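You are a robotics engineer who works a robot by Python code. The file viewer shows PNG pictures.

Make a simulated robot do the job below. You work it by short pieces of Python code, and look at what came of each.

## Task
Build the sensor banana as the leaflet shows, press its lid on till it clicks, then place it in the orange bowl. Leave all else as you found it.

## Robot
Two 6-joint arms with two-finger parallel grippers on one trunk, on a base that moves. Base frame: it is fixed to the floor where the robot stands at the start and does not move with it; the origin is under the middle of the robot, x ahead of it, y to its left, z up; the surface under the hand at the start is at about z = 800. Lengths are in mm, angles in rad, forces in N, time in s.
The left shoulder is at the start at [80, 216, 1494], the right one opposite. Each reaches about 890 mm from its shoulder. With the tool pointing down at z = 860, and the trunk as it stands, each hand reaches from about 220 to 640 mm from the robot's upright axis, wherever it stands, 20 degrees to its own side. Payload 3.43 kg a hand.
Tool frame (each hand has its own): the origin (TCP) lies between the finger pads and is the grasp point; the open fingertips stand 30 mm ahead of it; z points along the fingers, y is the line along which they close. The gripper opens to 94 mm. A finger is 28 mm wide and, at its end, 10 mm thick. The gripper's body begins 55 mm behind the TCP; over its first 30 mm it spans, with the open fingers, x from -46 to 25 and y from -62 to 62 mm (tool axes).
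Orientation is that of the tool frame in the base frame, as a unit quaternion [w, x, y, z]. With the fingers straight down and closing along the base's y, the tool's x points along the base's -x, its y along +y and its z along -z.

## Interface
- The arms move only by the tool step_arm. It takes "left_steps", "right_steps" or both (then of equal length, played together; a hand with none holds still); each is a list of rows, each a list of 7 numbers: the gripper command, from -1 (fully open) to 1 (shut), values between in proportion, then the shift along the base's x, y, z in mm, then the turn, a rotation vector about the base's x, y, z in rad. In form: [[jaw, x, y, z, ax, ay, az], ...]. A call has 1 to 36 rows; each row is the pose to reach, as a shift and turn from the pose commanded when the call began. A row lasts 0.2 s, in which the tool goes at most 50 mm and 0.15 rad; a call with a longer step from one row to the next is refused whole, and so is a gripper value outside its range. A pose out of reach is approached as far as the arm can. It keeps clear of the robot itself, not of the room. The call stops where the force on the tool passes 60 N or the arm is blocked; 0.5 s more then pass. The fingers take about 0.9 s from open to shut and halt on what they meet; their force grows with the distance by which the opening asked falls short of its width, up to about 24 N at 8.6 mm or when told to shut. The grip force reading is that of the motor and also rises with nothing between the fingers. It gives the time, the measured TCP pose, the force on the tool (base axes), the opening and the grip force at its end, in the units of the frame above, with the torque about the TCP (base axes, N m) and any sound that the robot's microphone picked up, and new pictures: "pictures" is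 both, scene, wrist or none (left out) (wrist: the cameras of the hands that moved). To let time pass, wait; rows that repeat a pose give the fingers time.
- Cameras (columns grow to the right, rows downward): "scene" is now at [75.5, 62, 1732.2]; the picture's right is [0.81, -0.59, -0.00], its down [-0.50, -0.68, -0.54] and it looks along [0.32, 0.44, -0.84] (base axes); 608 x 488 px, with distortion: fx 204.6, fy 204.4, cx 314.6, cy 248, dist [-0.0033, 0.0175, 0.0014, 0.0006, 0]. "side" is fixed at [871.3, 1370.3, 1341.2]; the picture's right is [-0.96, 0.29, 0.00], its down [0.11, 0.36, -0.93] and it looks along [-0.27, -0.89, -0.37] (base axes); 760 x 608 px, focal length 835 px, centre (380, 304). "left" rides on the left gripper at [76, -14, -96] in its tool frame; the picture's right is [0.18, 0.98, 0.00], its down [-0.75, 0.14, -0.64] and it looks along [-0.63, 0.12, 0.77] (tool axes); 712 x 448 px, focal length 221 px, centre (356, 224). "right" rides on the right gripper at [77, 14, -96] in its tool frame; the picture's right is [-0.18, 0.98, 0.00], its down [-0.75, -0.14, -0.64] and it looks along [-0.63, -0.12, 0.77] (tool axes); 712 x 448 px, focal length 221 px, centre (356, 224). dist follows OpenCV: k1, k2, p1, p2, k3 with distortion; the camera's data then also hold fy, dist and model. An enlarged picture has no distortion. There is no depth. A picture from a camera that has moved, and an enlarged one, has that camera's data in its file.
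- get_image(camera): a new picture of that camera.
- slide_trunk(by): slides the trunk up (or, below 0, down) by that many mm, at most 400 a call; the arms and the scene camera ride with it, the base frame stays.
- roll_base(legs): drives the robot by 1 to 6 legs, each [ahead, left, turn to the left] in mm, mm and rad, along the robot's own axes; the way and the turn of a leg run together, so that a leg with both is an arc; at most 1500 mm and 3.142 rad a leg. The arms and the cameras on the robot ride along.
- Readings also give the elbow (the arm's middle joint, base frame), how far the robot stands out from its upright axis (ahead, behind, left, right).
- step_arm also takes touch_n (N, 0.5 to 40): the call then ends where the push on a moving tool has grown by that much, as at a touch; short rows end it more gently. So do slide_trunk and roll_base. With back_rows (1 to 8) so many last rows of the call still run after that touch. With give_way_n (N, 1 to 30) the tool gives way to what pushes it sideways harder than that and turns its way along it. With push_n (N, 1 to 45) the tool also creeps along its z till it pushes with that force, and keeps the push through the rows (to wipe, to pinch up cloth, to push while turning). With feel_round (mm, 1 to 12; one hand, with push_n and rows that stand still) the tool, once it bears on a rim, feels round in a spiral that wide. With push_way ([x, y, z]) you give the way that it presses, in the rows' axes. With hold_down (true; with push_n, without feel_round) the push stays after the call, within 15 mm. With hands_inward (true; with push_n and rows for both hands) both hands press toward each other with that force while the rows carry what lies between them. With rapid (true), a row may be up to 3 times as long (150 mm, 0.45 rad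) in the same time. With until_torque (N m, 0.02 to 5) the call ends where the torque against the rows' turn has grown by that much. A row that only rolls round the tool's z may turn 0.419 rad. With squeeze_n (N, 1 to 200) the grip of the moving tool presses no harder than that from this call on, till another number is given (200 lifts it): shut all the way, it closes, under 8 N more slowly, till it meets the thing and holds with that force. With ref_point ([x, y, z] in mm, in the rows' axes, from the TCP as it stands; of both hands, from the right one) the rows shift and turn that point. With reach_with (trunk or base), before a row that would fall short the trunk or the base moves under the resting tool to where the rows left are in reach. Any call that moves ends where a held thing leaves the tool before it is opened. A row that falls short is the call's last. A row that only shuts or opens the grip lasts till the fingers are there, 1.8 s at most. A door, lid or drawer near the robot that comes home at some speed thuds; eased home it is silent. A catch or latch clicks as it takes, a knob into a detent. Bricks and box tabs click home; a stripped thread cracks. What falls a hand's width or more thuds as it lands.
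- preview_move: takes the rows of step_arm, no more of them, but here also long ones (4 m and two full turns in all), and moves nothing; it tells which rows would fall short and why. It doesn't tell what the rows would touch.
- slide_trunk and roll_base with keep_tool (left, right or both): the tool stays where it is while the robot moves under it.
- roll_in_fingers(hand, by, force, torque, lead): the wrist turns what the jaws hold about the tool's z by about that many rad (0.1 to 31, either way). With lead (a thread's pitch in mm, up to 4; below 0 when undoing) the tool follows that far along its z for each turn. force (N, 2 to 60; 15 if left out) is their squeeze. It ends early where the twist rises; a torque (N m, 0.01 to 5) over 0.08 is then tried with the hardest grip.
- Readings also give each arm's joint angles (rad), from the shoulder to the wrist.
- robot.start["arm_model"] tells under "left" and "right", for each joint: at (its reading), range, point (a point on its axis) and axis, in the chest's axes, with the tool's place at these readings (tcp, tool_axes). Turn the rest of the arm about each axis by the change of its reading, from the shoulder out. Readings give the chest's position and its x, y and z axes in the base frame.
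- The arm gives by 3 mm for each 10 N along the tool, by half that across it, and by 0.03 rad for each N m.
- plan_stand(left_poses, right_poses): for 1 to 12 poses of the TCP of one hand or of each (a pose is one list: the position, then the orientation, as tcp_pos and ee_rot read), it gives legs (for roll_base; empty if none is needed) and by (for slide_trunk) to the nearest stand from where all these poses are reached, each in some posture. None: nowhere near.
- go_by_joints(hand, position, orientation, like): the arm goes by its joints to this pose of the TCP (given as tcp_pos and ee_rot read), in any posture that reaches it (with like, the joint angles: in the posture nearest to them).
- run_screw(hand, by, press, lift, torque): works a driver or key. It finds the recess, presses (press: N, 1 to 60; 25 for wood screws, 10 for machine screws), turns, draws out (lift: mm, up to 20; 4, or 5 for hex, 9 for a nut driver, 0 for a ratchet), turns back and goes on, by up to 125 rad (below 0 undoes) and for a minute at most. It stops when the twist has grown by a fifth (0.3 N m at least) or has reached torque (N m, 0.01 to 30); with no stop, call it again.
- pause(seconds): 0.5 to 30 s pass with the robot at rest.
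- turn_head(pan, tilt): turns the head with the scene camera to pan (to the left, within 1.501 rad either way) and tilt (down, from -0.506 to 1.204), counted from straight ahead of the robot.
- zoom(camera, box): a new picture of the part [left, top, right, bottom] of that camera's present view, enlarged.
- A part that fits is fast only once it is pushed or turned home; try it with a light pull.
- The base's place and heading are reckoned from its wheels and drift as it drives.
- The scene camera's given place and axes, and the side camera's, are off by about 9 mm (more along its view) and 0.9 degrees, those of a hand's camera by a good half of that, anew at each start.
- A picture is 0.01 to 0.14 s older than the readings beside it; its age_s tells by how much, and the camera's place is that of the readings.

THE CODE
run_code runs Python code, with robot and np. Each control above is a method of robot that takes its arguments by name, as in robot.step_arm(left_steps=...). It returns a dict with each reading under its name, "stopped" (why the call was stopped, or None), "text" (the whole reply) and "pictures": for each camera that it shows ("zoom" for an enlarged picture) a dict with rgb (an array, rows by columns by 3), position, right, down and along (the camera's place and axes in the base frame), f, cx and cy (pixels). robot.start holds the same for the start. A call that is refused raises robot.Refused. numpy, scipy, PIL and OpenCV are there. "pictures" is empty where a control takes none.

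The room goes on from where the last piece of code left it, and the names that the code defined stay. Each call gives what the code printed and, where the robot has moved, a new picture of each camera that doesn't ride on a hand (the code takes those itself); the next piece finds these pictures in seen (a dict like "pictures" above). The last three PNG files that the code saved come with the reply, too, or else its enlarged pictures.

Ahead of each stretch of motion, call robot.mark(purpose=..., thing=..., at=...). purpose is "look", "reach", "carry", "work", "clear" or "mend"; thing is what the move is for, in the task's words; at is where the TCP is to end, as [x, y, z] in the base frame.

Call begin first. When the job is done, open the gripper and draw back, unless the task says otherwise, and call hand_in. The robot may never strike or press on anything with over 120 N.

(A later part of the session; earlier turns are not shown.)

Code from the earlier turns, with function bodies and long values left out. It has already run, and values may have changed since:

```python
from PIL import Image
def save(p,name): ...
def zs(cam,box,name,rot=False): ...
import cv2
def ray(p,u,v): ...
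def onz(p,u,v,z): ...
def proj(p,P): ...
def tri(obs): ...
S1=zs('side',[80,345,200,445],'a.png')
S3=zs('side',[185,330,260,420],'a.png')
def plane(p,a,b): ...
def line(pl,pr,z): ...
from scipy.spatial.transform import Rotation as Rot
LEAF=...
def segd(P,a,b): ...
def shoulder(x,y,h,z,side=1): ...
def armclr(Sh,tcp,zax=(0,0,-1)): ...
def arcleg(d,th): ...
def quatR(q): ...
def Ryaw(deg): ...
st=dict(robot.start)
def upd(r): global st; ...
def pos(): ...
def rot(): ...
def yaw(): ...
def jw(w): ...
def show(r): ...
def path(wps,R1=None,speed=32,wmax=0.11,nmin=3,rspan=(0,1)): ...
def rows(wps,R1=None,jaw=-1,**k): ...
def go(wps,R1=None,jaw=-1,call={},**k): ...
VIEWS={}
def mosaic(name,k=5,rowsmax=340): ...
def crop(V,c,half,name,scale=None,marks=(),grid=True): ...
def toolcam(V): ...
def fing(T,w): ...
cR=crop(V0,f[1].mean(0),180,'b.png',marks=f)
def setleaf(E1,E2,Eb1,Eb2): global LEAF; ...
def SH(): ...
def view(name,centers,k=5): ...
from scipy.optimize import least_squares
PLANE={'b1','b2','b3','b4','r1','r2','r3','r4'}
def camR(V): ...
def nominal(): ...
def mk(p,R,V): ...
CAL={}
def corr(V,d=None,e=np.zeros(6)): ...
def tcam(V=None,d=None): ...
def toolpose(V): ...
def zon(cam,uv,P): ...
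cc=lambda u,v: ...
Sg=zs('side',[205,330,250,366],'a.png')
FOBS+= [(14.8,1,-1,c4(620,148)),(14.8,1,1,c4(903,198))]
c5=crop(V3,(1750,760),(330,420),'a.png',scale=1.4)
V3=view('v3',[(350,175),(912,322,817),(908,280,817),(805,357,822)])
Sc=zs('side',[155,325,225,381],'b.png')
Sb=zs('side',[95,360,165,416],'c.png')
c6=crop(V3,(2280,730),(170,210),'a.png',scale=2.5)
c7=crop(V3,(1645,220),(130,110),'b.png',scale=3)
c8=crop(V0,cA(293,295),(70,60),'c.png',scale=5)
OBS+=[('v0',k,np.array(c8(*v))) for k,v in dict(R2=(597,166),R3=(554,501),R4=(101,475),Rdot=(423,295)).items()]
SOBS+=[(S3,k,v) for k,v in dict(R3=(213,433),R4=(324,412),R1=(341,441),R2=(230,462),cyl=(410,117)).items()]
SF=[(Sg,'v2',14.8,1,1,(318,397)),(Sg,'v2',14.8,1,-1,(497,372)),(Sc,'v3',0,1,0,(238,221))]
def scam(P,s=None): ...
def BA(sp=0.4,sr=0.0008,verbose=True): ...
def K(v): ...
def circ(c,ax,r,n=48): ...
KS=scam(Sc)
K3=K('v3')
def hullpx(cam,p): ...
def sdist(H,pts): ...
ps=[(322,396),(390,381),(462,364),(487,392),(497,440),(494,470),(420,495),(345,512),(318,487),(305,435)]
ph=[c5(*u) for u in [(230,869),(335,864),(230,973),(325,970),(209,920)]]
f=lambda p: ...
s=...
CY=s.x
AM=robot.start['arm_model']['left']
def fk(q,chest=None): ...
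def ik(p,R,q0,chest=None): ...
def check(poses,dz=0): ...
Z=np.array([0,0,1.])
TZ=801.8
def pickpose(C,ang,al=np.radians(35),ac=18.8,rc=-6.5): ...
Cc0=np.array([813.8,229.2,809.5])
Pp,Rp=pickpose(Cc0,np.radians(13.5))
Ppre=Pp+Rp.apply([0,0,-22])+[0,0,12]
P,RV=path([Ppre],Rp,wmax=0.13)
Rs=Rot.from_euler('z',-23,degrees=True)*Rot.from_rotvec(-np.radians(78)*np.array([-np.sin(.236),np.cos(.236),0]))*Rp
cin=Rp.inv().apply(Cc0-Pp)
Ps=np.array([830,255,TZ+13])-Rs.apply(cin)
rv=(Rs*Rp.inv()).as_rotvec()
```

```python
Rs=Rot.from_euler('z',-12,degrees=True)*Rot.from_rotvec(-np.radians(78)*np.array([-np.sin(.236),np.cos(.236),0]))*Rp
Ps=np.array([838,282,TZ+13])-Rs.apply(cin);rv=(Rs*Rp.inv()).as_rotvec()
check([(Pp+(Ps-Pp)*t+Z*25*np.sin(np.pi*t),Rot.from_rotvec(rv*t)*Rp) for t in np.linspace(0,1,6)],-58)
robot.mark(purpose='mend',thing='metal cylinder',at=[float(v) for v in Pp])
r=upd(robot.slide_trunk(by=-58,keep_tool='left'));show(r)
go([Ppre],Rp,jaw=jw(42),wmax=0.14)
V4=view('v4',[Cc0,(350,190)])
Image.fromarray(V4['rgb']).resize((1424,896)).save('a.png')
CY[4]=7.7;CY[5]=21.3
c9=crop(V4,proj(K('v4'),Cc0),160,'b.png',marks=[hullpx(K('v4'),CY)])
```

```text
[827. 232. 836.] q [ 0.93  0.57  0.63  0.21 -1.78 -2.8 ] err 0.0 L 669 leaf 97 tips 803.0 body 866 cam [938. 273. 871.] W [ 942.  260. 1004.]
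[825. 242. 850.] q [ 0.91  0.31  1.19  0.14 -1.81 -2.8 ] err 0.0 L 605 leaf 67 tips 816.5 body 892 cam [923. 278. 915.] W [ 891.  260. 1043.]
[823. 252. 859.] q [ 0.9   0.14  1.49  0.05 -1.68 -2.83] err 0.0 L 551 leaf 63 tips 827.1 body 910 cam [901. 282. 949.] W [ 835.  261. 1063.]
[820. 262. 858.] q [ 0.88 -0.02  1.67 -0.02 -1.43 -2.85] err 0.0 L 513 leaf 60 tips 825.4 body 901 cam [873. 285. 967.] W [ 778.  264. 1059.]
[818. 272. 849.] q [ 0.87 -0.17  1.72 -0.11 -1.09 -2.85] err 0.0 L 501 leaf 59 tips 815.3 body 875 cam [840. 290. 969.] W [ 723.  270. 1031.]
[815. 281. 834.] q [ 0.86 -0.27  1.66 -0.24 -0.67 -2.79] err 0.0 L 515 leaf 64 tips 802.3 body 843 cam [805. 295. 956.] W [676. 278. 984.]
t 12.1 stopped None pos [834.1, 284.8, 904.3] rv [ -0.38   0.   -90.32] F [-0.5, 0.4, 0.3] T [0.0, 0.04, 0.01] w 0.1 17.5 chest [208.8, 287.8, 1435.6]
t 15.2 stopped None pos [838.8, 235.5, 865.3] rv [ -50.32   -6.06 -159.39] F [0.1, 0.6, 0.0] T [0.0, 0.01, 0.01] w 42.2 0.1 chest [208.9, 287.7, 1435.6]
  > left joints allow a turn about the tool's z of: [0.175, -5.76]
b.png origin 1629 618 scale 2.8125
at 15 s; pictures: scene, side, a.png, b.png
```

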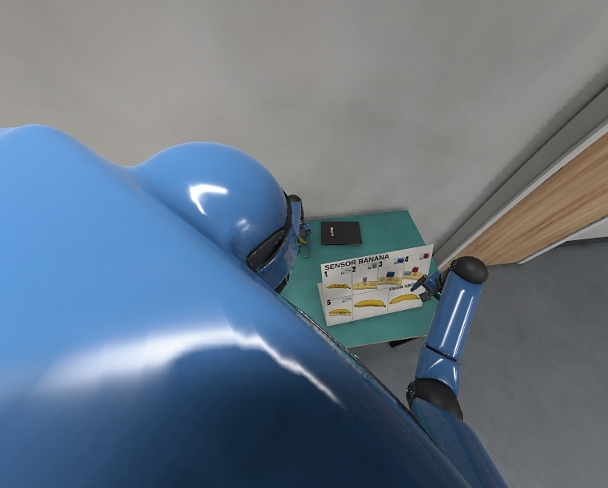

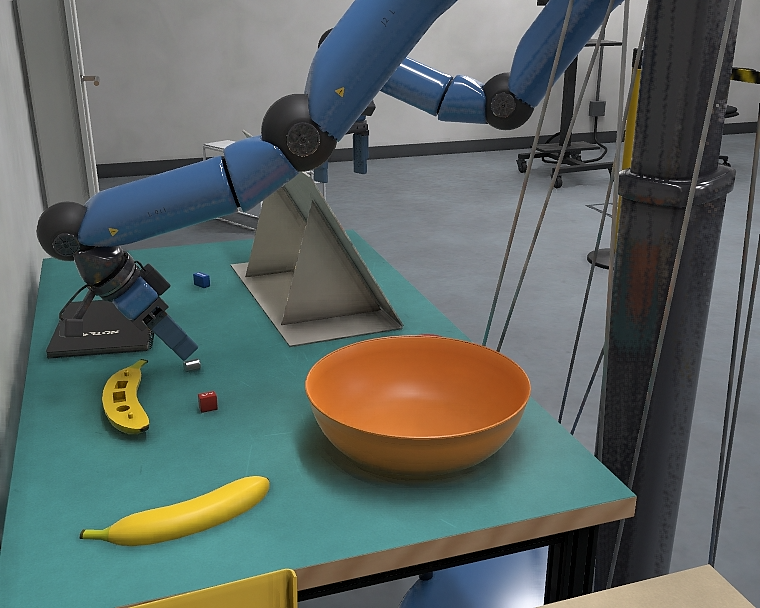

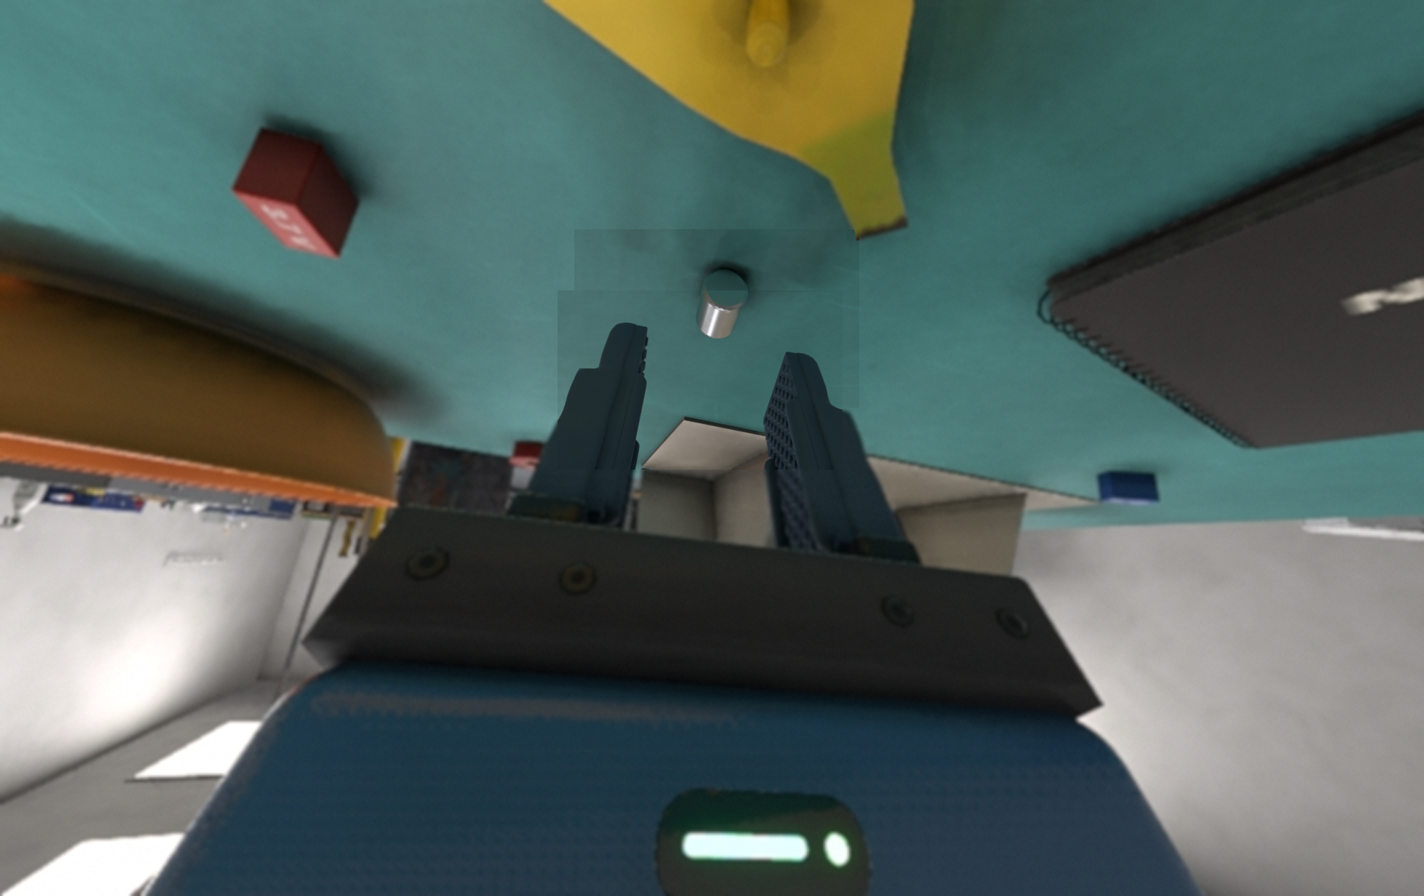

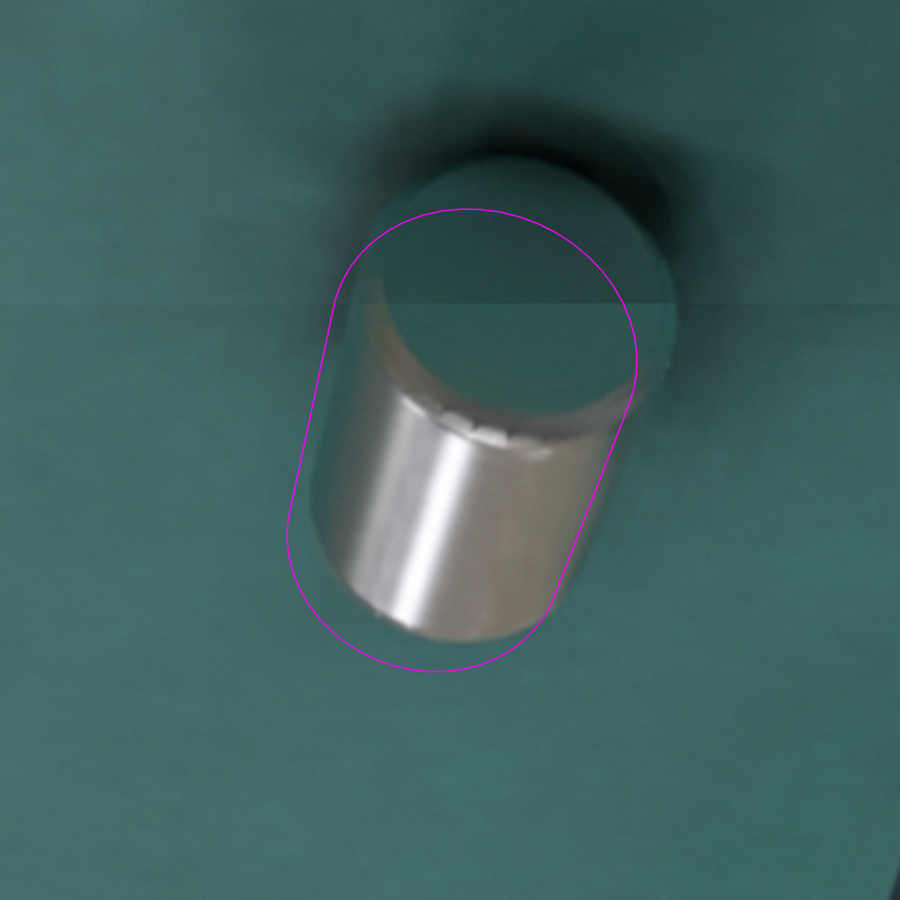

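```python
V4=view('v4',[Cc0,(148,96),(430,90)])
X=CAL['X']
c10=crop(V4,(740,480),(200,200),'a.png',scale=2.2,marks=[proj(K('v4'),X[k]) for k in('R1','R2','R3','R4')])
Sf=zs('side',[155,325,225,381],'b.png')
tp,tR=toolpose(V4);print(tp,pos())
crop(Sf,(380,304),(380,304),'b.png',scale=1.5,marks=[proj(scam(Sf),tp+tR.apply([[x,s*21.8,30] for x in(-14,14)]+[[x,s*31,30] for x in(14,-14)])) for s in(-1,1)]+[hullpx(scam(Sf),CY)])
crop(V4,(2180,480),(200,200),'c.png',scale=2.2)
```

```text
a.png origin 540 280 scale 2.2
[840.21 235.96 865.18] [838.8 235.5 865.3]
b.png origin 0 0 scale 1.5
c.png origin 1980 280 scale 2.2
at 15 s; pictures: a.png, b.png, c.png
```

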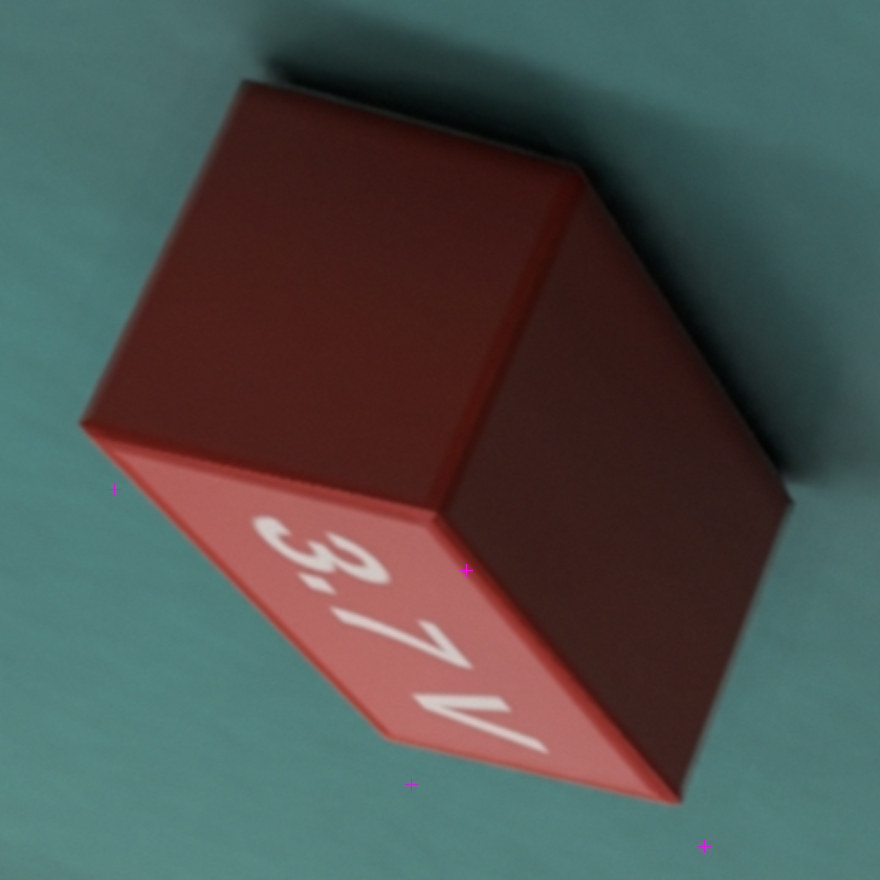

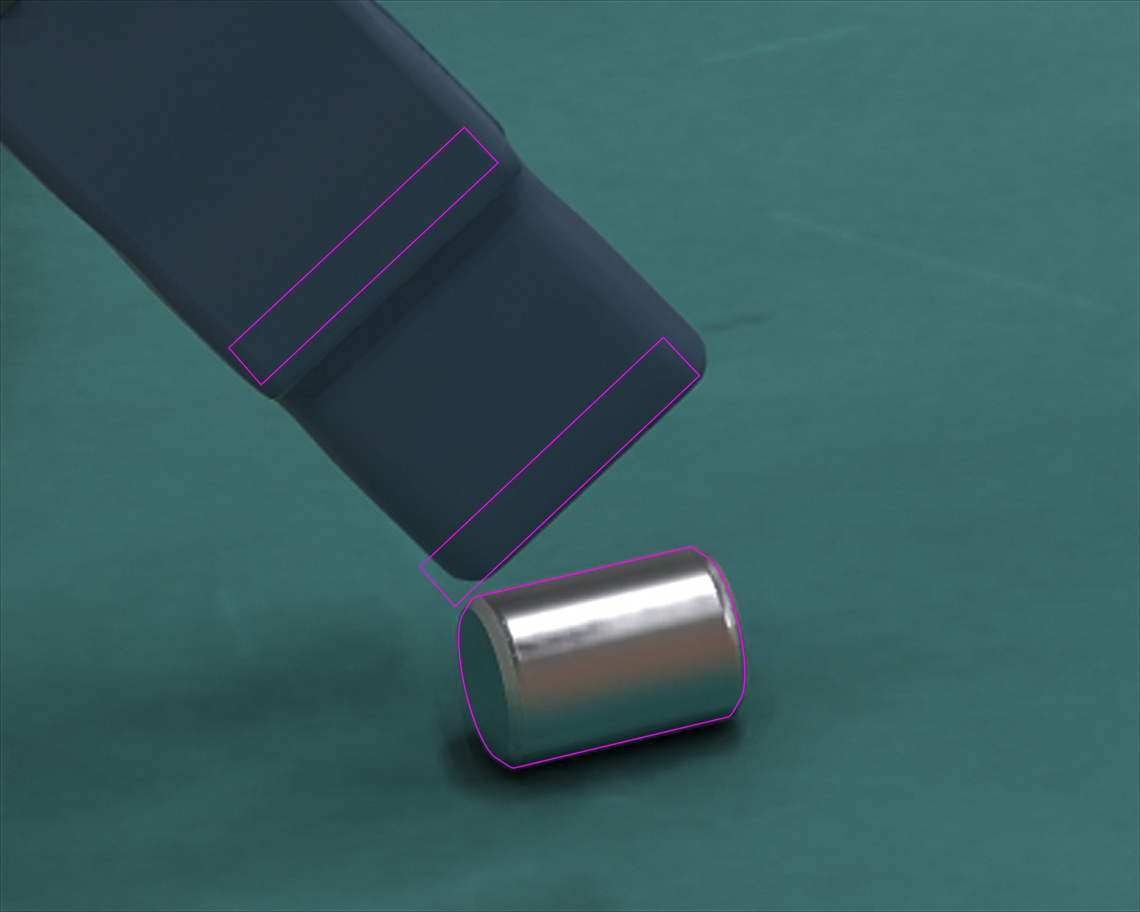

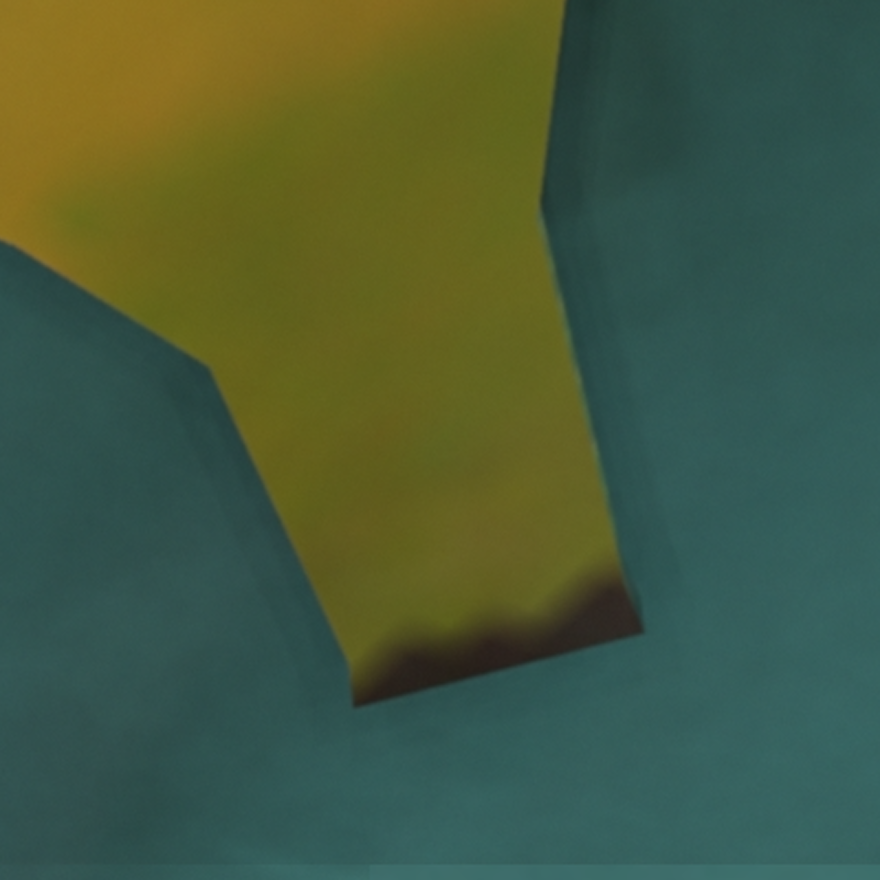

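```python
c11=lambda u,v:(1980+u/2.2,280+v/2.2)
OBS+=[('v4',k,np.array(c10(*v))) for k,v in dict(R2=(79,425),R3=(437,512),R4=(683,804),R1=(386,740)).items()]
OBS+=[('v4',k,np.array(c11(*v))) for k,v in dict(sI=(354,708),sO=(645,632),nI=(209,367),nO=(541,205)).items()]
OBS+=[('v0',k,np.array(cR(*v))) for k,v in dict(sI=(64,372),sO=(114,430),nI=(190,272),nO=(252,336)).items()]
SOBS+=[(Sb,k,v) for k,v in dict(nI=(491,66),nO=(409,56)).items()]+[(S1,k,v) for k,v in dict(sI=(429,93),sO=(386,86)).items()]
PLANE|={'sI','sO','nI','nO'}
BA()
X=CAL['X']
print([zon(K('v4'),c10(*uv),X[k]) for k,uv in dict(R2=(244,79),R3=(582,165),R4=(794,500)).items()])
KS=scam(Sc);K3=K('v3');K4=K('v4')
p4=[c9(*u) for u in[(510,157),(420,186),(630,205),(678,320),(610,490),(470,641),(350,587),(312,500)]]
f=lambda p:np.r_[sdist(hullpx(KS,p),ps)/1.5,sdist(hullpx(K3,p),ph)/1.0,sdist(hullpx(K4,p),p4)/1.0]
def lsq(f,x0,h): return least_squares(f,x0,jac=lambda p:np.array([(f(p+e)-f(p-e))/(2*e.sum()) for e in np.diag(h)]).T)
s=lsq(f,CY,[.05,.05,.05,.005,.05,.05]);print(s.x,np.degrees(s.x[3]),s.fun)
```

```text
d [-0.96  1.34  2.06] [-0.37  0.48 -0.1 ] sd [0.38 0.38 0.52] [0.14 0.14 0.1 ] g [ 13.8    0.59 819.56] [0.12 0.13 0.39] side [  8.21 -20.18  -9.5 ] [-0.42  0.03 -0.51] chi2 101.71396224365104 105
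v0 [-0.6  -0.5  -1.33] [-0.01  0.01 -0.  ]
v1 [ 0.13 -0.77  0.02] [-0.03 -0.   -0.03]
v2 [-0.17  0.07 -0.11] [ 0.  0. -0.]
v3 [1.06 0.96 0.16] [ 0.02 -0.02  0.03]
v4 [-0.99 -0.22  0.03] [-0.    0.01  0.01]
R1 [794.09 358.72 822.03]
R2 [815.7  361.47 821.97]
R3 [817.44 347.72 821.88]
R4 [795.72 345.   821.76]
Rdot [808.95 355.34 822.79]
b1 [923.45 335.6  819.59]
b2 [907.82 335.32 819.57]
b3 [908.2  304.67 819.54]
b4 [924.03 304.9  819.56]
cyl [760.9  209.44 821.47]
nI [885.57 232.78 819.56]
nO [896.2  226.65 819.49]
r1 [922.07 294.3  819.6 ]
r2 [907.52 297.2  819.6 ]
r3 [903.11 274.85 819.53]
r4 [917.67 271.91 819.54]
sI [874.15 216.28 819.56]
sO [883.48 208.84 819.55]
[(np.float64(801.5682075887304), np.float64(0.019209190675861635)), (np.float64(801.1619097724798), np.float64(0.1257626995802311)), (np.float64(801.3112860676562), np.float64(0.22074265311315355))]
[814.49 227.95 808.09   0.22   7.78  21.9 ] 12.650618439065596 [-0.52 -0.47 -1.21 -0.74  0.12 -0.29 -0.23 -0.16  0.87  0.17  0.65 -0.56  0.58  0.69  1.5  -0.59  0.82 -1.17  0.22  1.4  -1.06  0.51  0.36]
at 15 s; pictures: none, as the robot has not moved
```

```python
BA(sp=0.7,verbose=False);KS=scam(Sc);K3=K('v3');K4=K('v4')
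s=lsq(f,s.x,[.05,.05,.05,.005,.05,.05]);CY=s.x;print(CY,CAL['g'],CAL['E']['v4'],CAL['d'])
def tp_(v):
    p,R=toolpose(VIEWS[v]);e=CAL['E'].get(v,np.zeros(6));return p+e[:3],Rot.from_rotvec(e[3:])*R
Pp,Rp=pickpose(CY[:3],CY[3],ac=18.3,rc=-6.4)
tg=Pp-tp_('v4')[0]+pos();print(Pp,tg)
r=go([tg+Rp.apply([0,0,-8])+[0,0,2],tg],Rp,jaw=jw(34),speed=12,call=dict(touch_n=4,squeeze_n=15))
zs('side',[155,325,225,381],'a.png')
```

```text
[814.62 228.17 808.19   0.22   7.79  21.99] [ 13.87   0.73 819.67] [-1.36 -0.19 -0.09  0.    0.    0.  ] [-0.69  1.54  1.28 -0.01  0.01 -0.  ]
[827.68 231.12 834.39] [827.91 230.94 834.58]
t 17.3 stopped None pos [828.6, 231.4, 835.7] rv [ -50.08   -5.56 -159.84] F [-0.9, 0.4, 0.1] T [-0.02, -0.02, -0.02] w 34.4 0.1 chest [208.9, 287.8, 1435.6]
  > left joints allow a turn about the tool's z of: [0.175, -5.76]
at 17 s; pictures: scene, side, a.png
```

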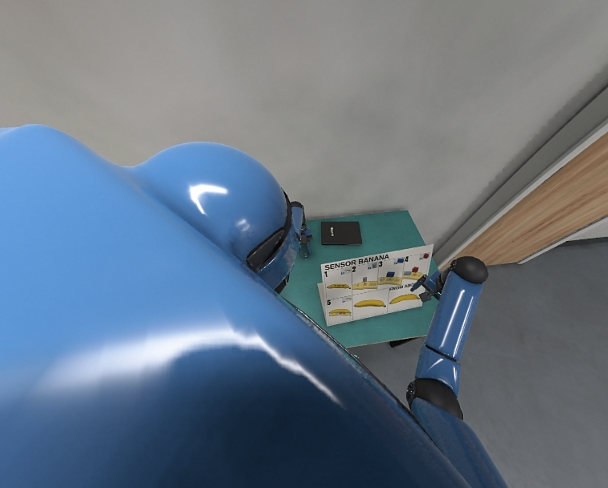

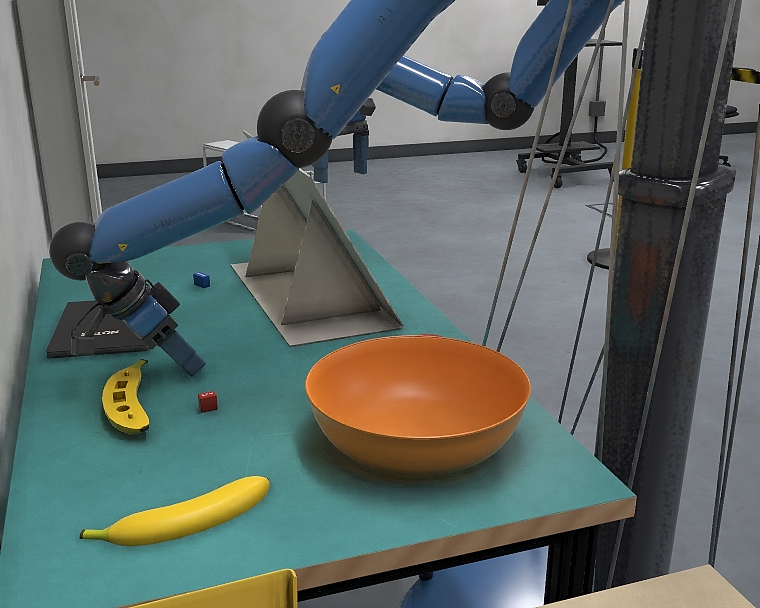

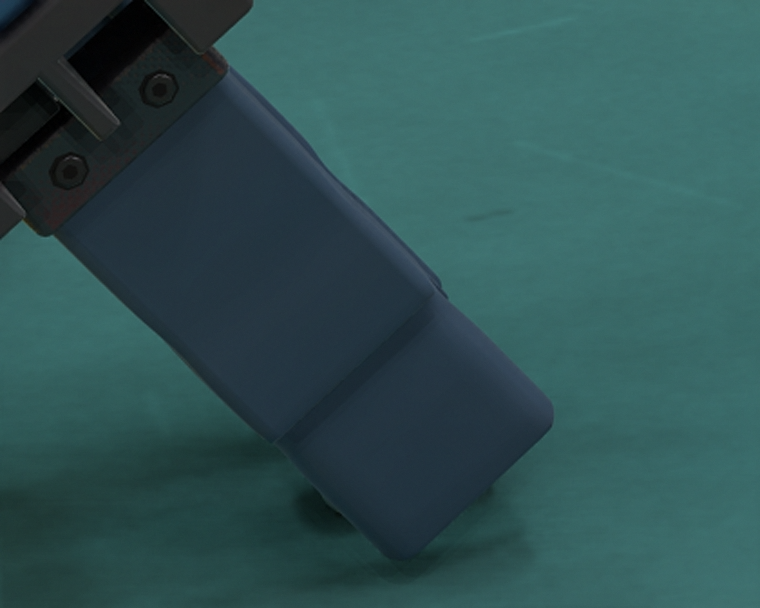

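```python
V5=view('v5',[(350,190)])
tp,tR=toolpose(V5);print(tp,pos())
T_=tcam()
c12=crop(V5,(1760,930),(260,200),'a.png',scale=2.4,marks=[hullpx(K('v5'),CY)]+[proj(T_,[[x,s*17.9,30] for x in(-14,14)]) for s in(-1,1)])
A=np.array([np.cos(CY[3]),np.sin(CY[3]),0])
print([tR.inv().apply(CY[:3]+a*A-tp) for a in(-11,0,11)])
```

```text
[828.08 231.88 835.63] [828.6 231.4 835.7]
a.png origin 1500 730 scale 2.4
[array([-4.9 ,  0.64, 36.76]), array([ 4.14,  0.7 , 30.5 ]), array([13.19,  0.76, 24.24])]
at 17 s; pictures: a.png
```

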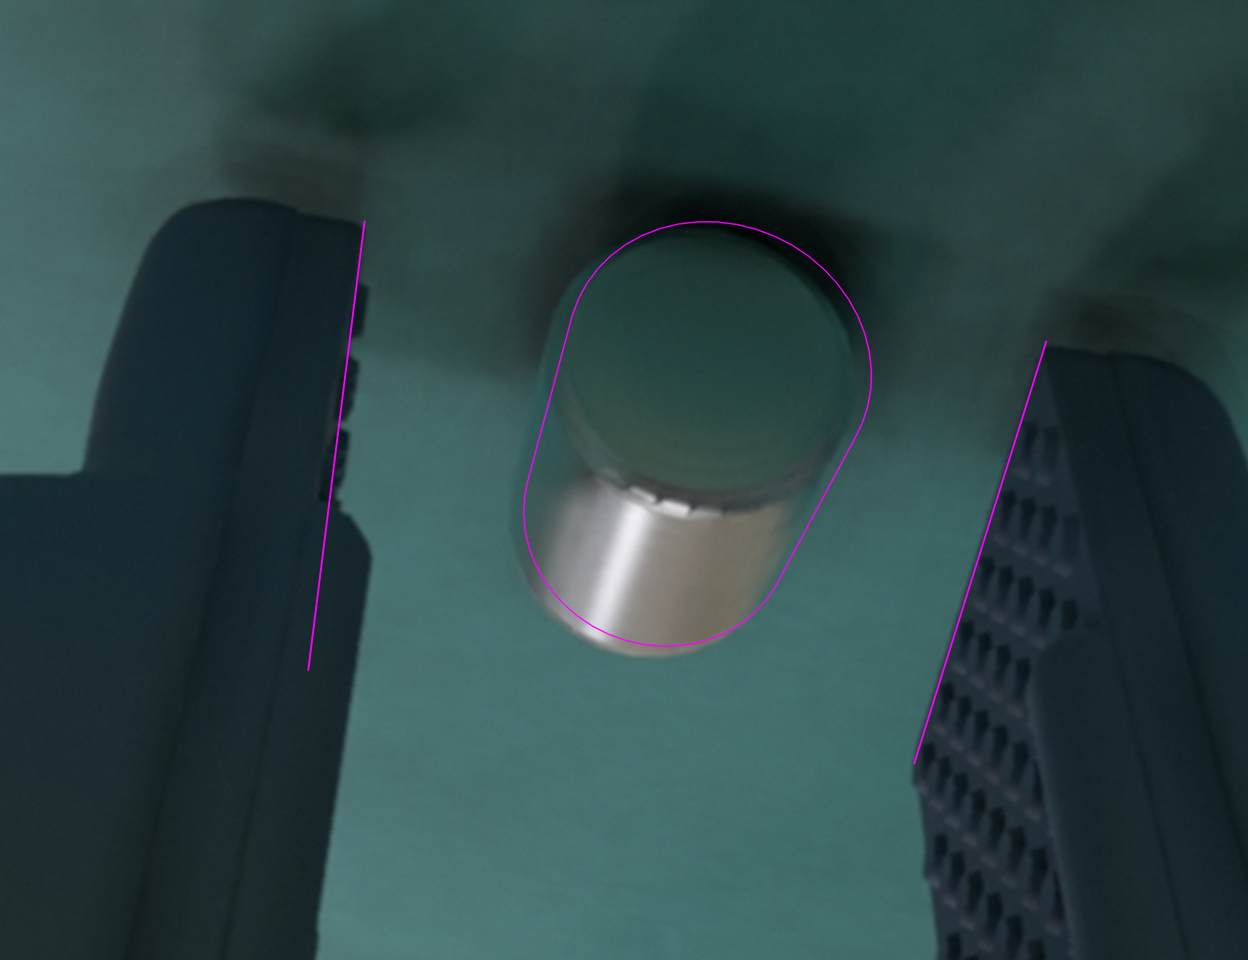

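```python
r=upd(robot.step_arm(left_steps=[[jw(28),-1.3,-0.3,-1.1,0,0,0],[1,-1.3,-0.3,-1.1,0,0,0]],squeeze_n=15));show(r)
V6=view('v6',[(350,190)])
tp,tR=toolpose(V6);print(tp)
print([tR.inv().apply(CY[:3]+a*A-tp) for a in(-11,0,11)])
c13=crop(V6,(1760,930),(260,200),'a.png',scale=2.4,marks=[hullpx(K('v6'),CY)])
```

```text
t 18.5 stopped None pos [828.0, 230.5, 833.9] rv [ -50.23   -5.39 -159.8 ] F [-0.7, 0.2, 0.7] T [0.04, -0.02, -0.02] w 14.8 11.5 chest [208.8, 287.8, 1435.7]
  > left joints allow a turn about the tool's z of: [0.175, -5.76]
[826.88 231.95 833.24]
[array([-5.26,  0.97, 34.15]), array([ 3.77,  1.01, 27.87]), array([12.81,  1.05, 21.6 ])]
a.png origin 1500 730 scale 2.4
at 19 s; pictures: scene, side, a.png
```

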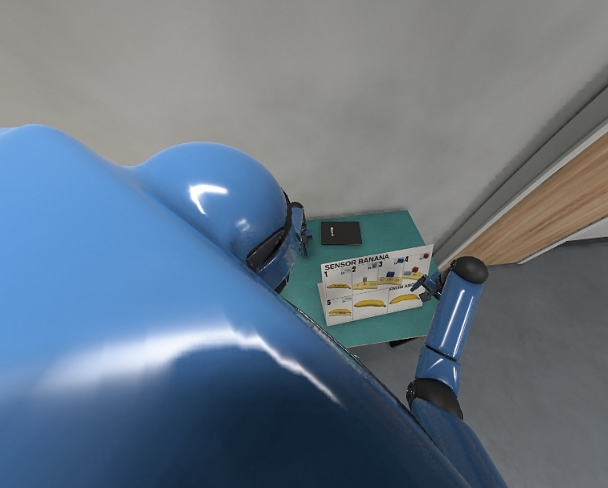

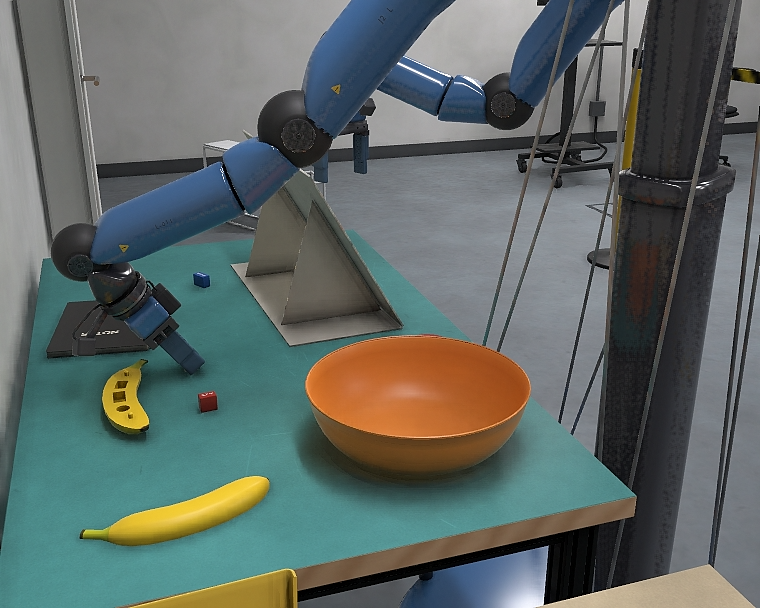

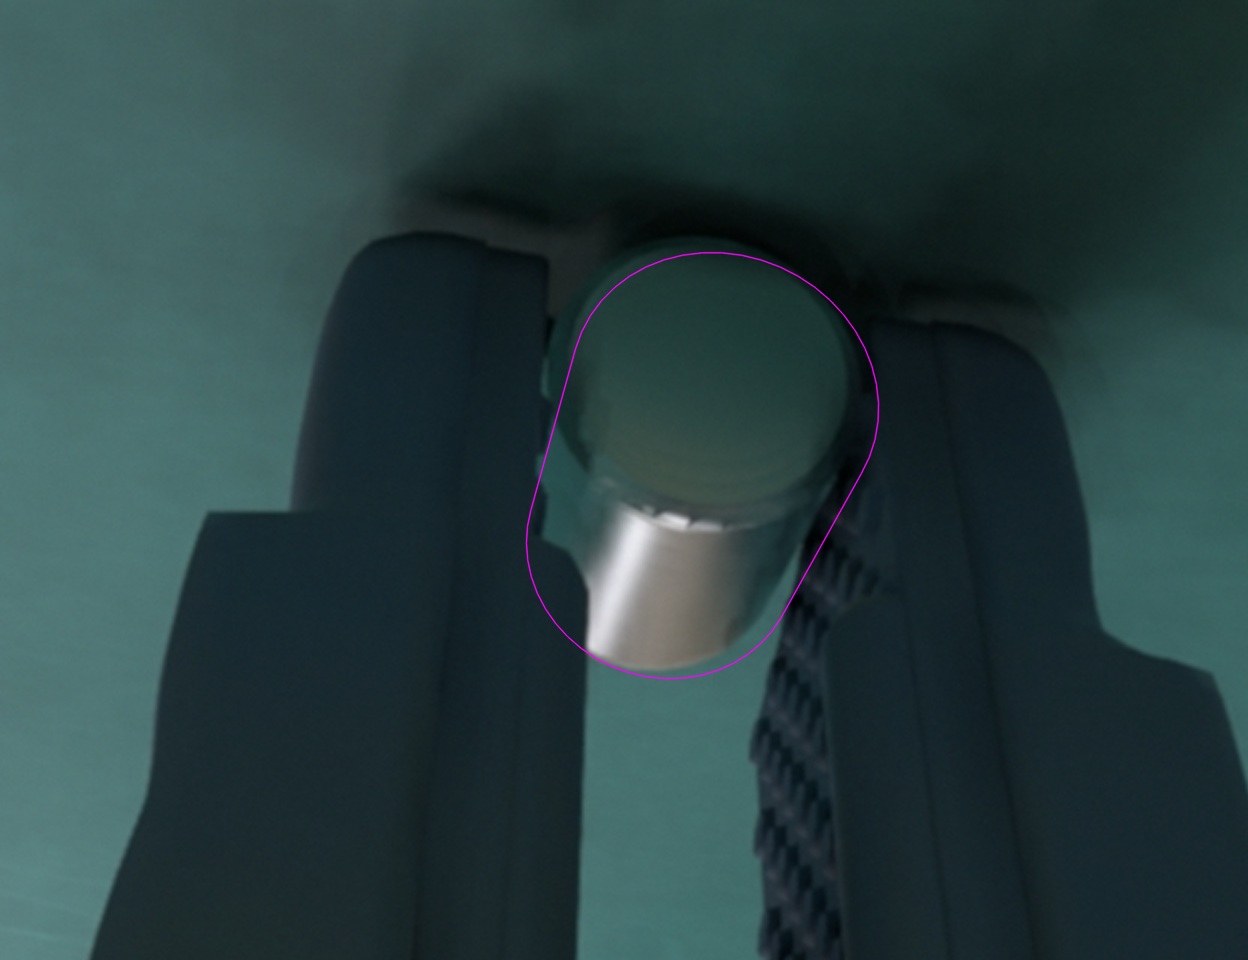

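```python
cin=np.array([4.3,0,28.4]);TZ=800.5
R0_=rot();C0=pos()+R0_.apply(cin)
Rs=Rot.from_euler('z',-11,degrees=True)*Rot.from_rotvec(-np.radians(76)*np.array([-np.sin(CY[3]),np.cos(CY[3]),0]))*R0_
rv=(Rs*R0_.inv()).as_rotvec();C1_=np.array([838,280,TZ+13.2+5]);n=14
poses=[]
for t in np.arange(1,n+1)/n:
    e=0.5*t+0.5*(3*t*t-2*t**3);er=np.clip((e-0.03)/0.97,0,1);R=Rot.from_rotvec(rv*er)*R0_
    c=C0+(C1_-C0)*er;c[2]=C0[2]+(C1_[2]-C0[2])*min(1,t*4)+6*np.sin(np.pi*t)
    poses.append((c-R.apply(cin),R))
check(poses[::2]+poses[-1:])
def rowsof(poses,jaw): return [[jaw,*map(float,p-pos()),*map(float,(R*rot().inv()).as_rotvec())] for p,R in poses]
robot.mark(purpose='mend',thing='metal cylinder',at=[float(v) for v in poses[-1][0]-[0,0,5]])
r=upd(robot.step_arm(left_steps=rowsof(poses,1)));show(r)
V7=view('v7',[(350,190)])
crop(V7,(1760,930),(260,200),'a.png',scale=2.4)
Sx=zs('side',[135,335,205,391],'b.png')
```

```text
[828. 231. 838.] q [ 0.92  0.54  0.7   0.2  -1.8  -2.79] err 0.0 L 664 leaf 90 tips 805.7 body 870 cam [938. 271. 876.] W [ 939.  256. 1009.]
[826. 237. 849.] q [ 0.91  0.38  1.07  0.16 -1.84 -2.79] err 0.0 L 623 leaf 69 tips 815.2 body 888 cam [930. 273. 905.] W [ 908.  256. 1036.]
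[824. 245. 853.] q [ 0.9   0.22  1.35  0.09 -1.76 -2.81] err 0.0 L 579 leaf 63 tips 820.0 body 900 cam [914. 276. 931.] W [ 864.  257. 1053.]
[821. 253. 853.] q [ 0.88  0.08  1.55  0.02 -1.58 -2.83] err 0.0 L 539 leaf 60 tips 821.8 body 904 cam [891. 280. 951.] W [ 813.  259. 1058.]
[819. 262. 850.] q [ 0.87 -0.06  1.67 -0.05 -1.34 -2.85] err 0.0 L 512 leaf 58 tips 817.0 body 889 cam [864. 284. 963.] W [ 763.  263. 1048.]
[817. 270. 845.] q [ 0.86 -0.17  1.71 -0.12 -1.06 -2.84] err 0.0 L 502 leaf 58 tips 812.0 body 871 cam [838. 288. 966.] W [ 720.  268. 1026.]
[816. 277. 840.] q [ 0.86 -0.24  1.7  -0.19 -0.82 -2.81] err 0.0 L 506 leaf 60 tips 807.4 body 855 cam [817. 292. 962.] W [ 691.  273. 1002.]
[816. 279. 837.] q [ 0.86 -0.26  1.68 -0.23 -0.73 -2.79] err 0.0 L 510 leaf 62 tips 805.4 body 848 cam [810. 293. 960.] W [681. 275. 992.]
t 21.6 stopped None pos [815.2, 276.4, 840.2] rv [  54.15    0.18 -169.02] F [0.2, 0.2, 0.2] T [0.04, 0.0, 0.01] w 14.7 13.5 chest [209.0, 287.8, 1435.6]
  > left hand out of reach, approached as far as the arm can: row 14 (row 14: the arm would meet the robot's body; short by 5.0 mm and 0.087 rad)
  > left joints allow a turn about the tool's z of: [0.175, -5.76]
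a.png origin 1500 730 scale 2.4
at 22 s; pictures: scene, side, a.png, b.png
```

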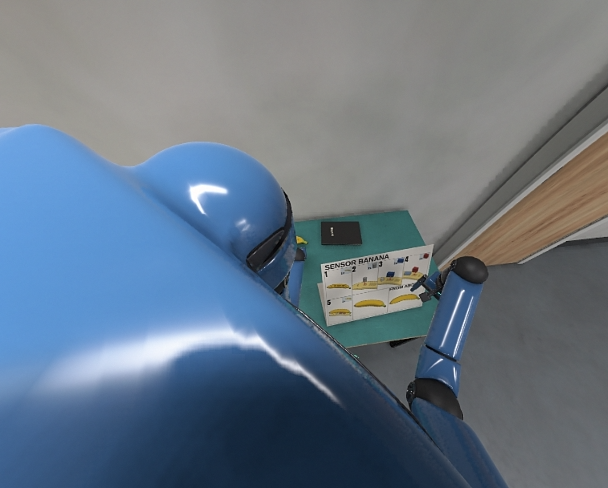

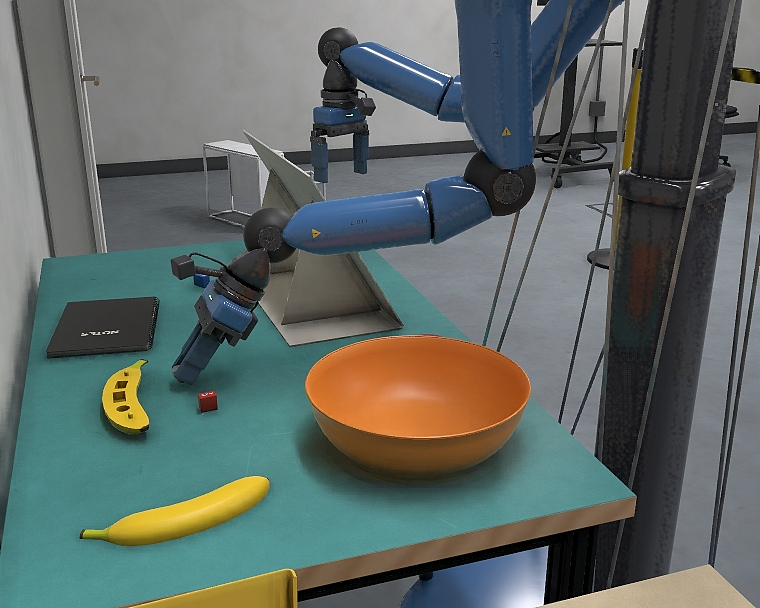

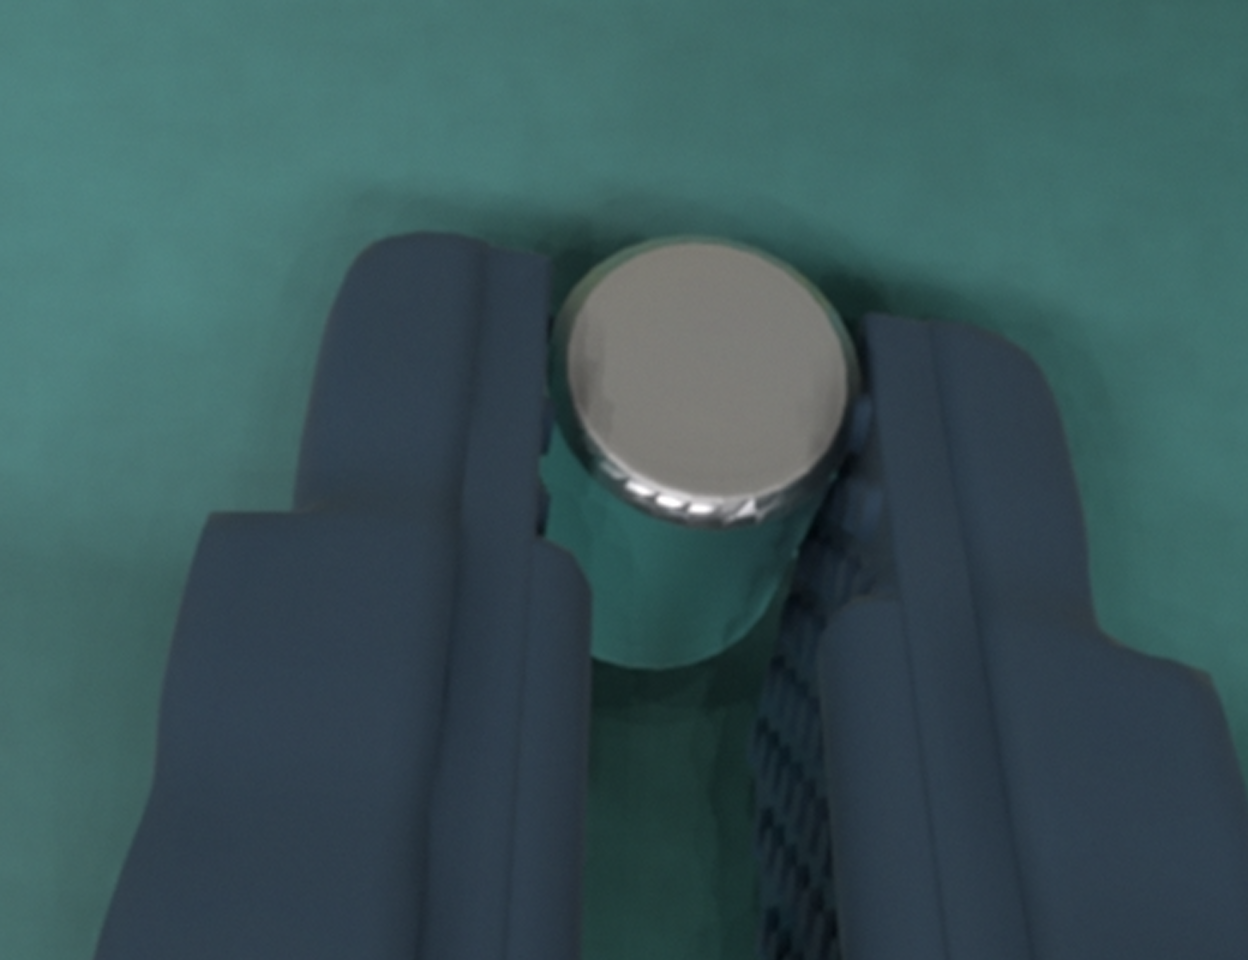

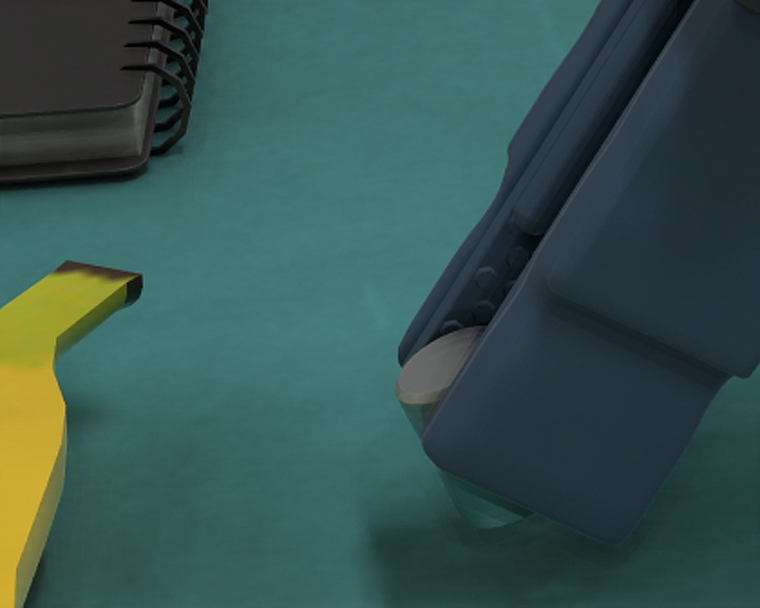

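```python
Rs2=Rot.from_rotvec(-np.radians(1)*np.array([-np.sin(.03),np.cos(.03),0]))*Rs
print(np.degrees(np.arccos(Rs2.apply([0.821,0,-0.571])[2])))
Pe=np.array([851,285,TZ+13.3])-Rs2.apply(cin)
rw=rows([Pe+[0,0,4]],Rs2,1,speed=10,wmax=0.06)
rw+=[[1,*map(float,Pe+[0,0,dz]-pos())]+rw[-1][4:] for dz in(2,0.5,-1,-2)]
print(robot.preview_move(left_steps=rw)['text'])
r=upd(robot.step_arm(left_steps=rw,touch_n=2));show(r);print(Pe)
Sx=zs('side',[135,335,205,391],'b.png')
```

```text
13.04953454546882
left hand would fall short: row 1, 2, 3, 4, 5, 6, 7 (row 1: the arm would meet the robot's body; short by 3.0 mm and 0.017 rad; another posture of the arm reaches the last pose; with reach_with the robot looks for a place from which the rows are in reach)
t 22.2 stopped None pos [816.2, 278.4, 839.2] rv [  55.38    0.71 -168.62] F [-0.2, 0.6, -0.4] T [0.02, 0.01, 0.0] w 14.7 13.9 chest [208.8, 287.8, 1435.6]
  > left hand out of reach, approached as far as the arm can: row 1 (row 1: the arm would meet the robot's body; short by 4.0 mm and 0.017 rad)
  > left joints allow a turn about the tool's z of: [0.175, -5.76]
[828.77 284.27 831.98]
at 22 s; pictures: scene, side, b.png
```

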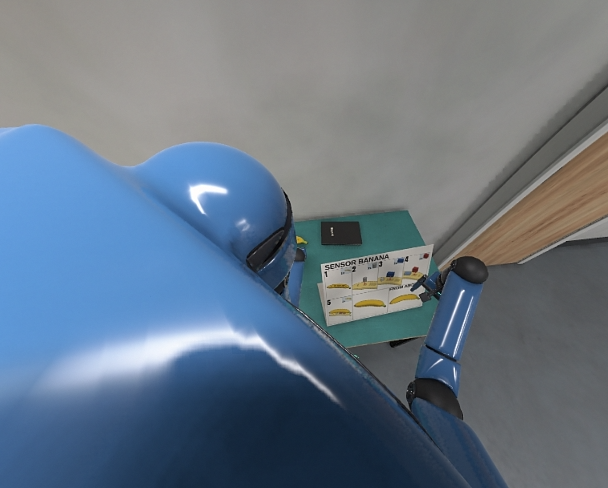

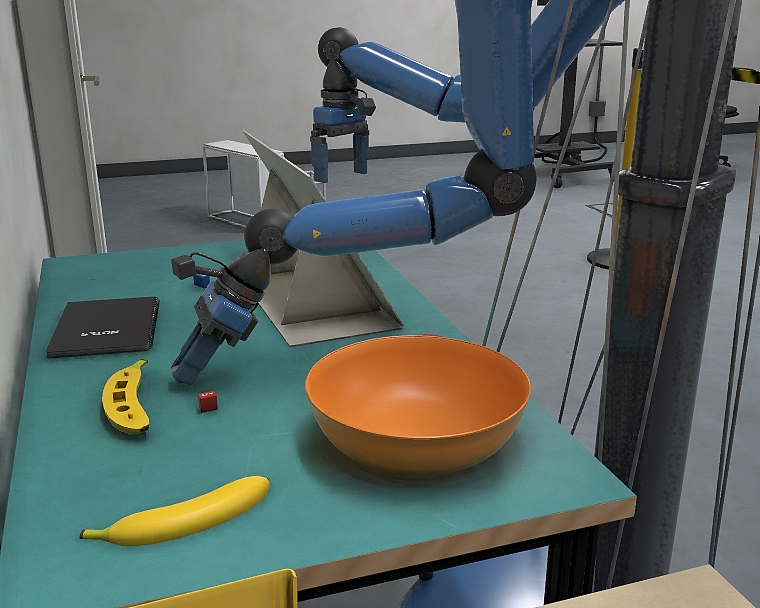

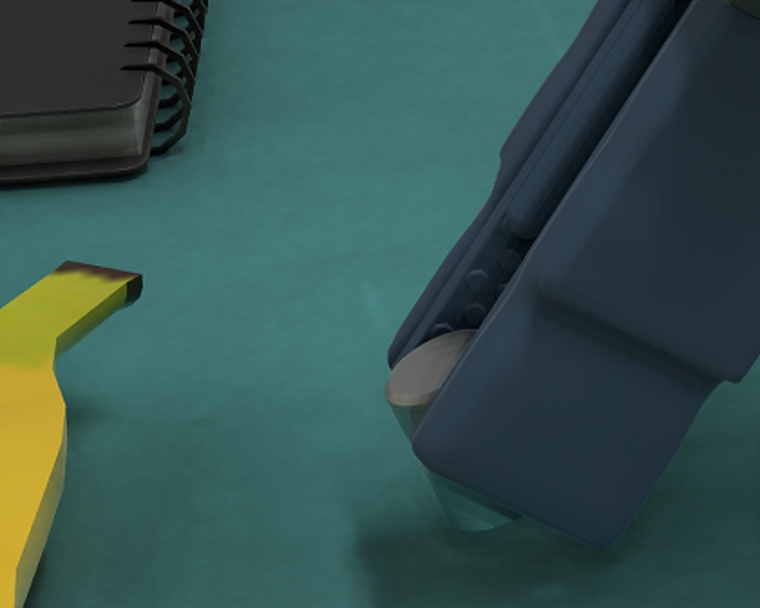

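```python
print(np.degrees(np.arccos(rot().apply([0.821,0,-0.571])[2])),pos()+rot().apply(cin))
def cand(x,y,extra):
    R=Rot.from_rotvec(-np.radians(extra)*np.array([-np.sin(.03),np.cos(.03),0]))*rot()
    Pe=np.array([x,y,TZ+12.8])-R.apply(cin);rv=list(map(float,(R*rot().inv()).as_rotvec()));d=Pe-pos()
    rw=[[1,d[0]*.6,d[1]*.6,-1,0,0,0],[1,d[0],d[1],d[2]+4]+rv]+[[1,d[0],d[1],d[2]+dz]+rv for dz in(2,0.5,-1,-2)]
    return [[float(v) for v in r] for r in rw]
for x,y,e in[(850,278,0),(850,278,2),(853,278,3),(850,265,3),(856,285,3)]:
    print(x,y,e,robot.preview_move(left_steps=cand(x,y,e))['text'][:150])
```

```text
18.823145729663285 [836.48 279.17 818.88]
850 278 0 every row is in reach
850 278 2 every row is in reach
853 278 3 every row is in reach
850 265 3 every row is in reach
856 285 3 every row is in reach
at 22 s; pictures: scene, side
```

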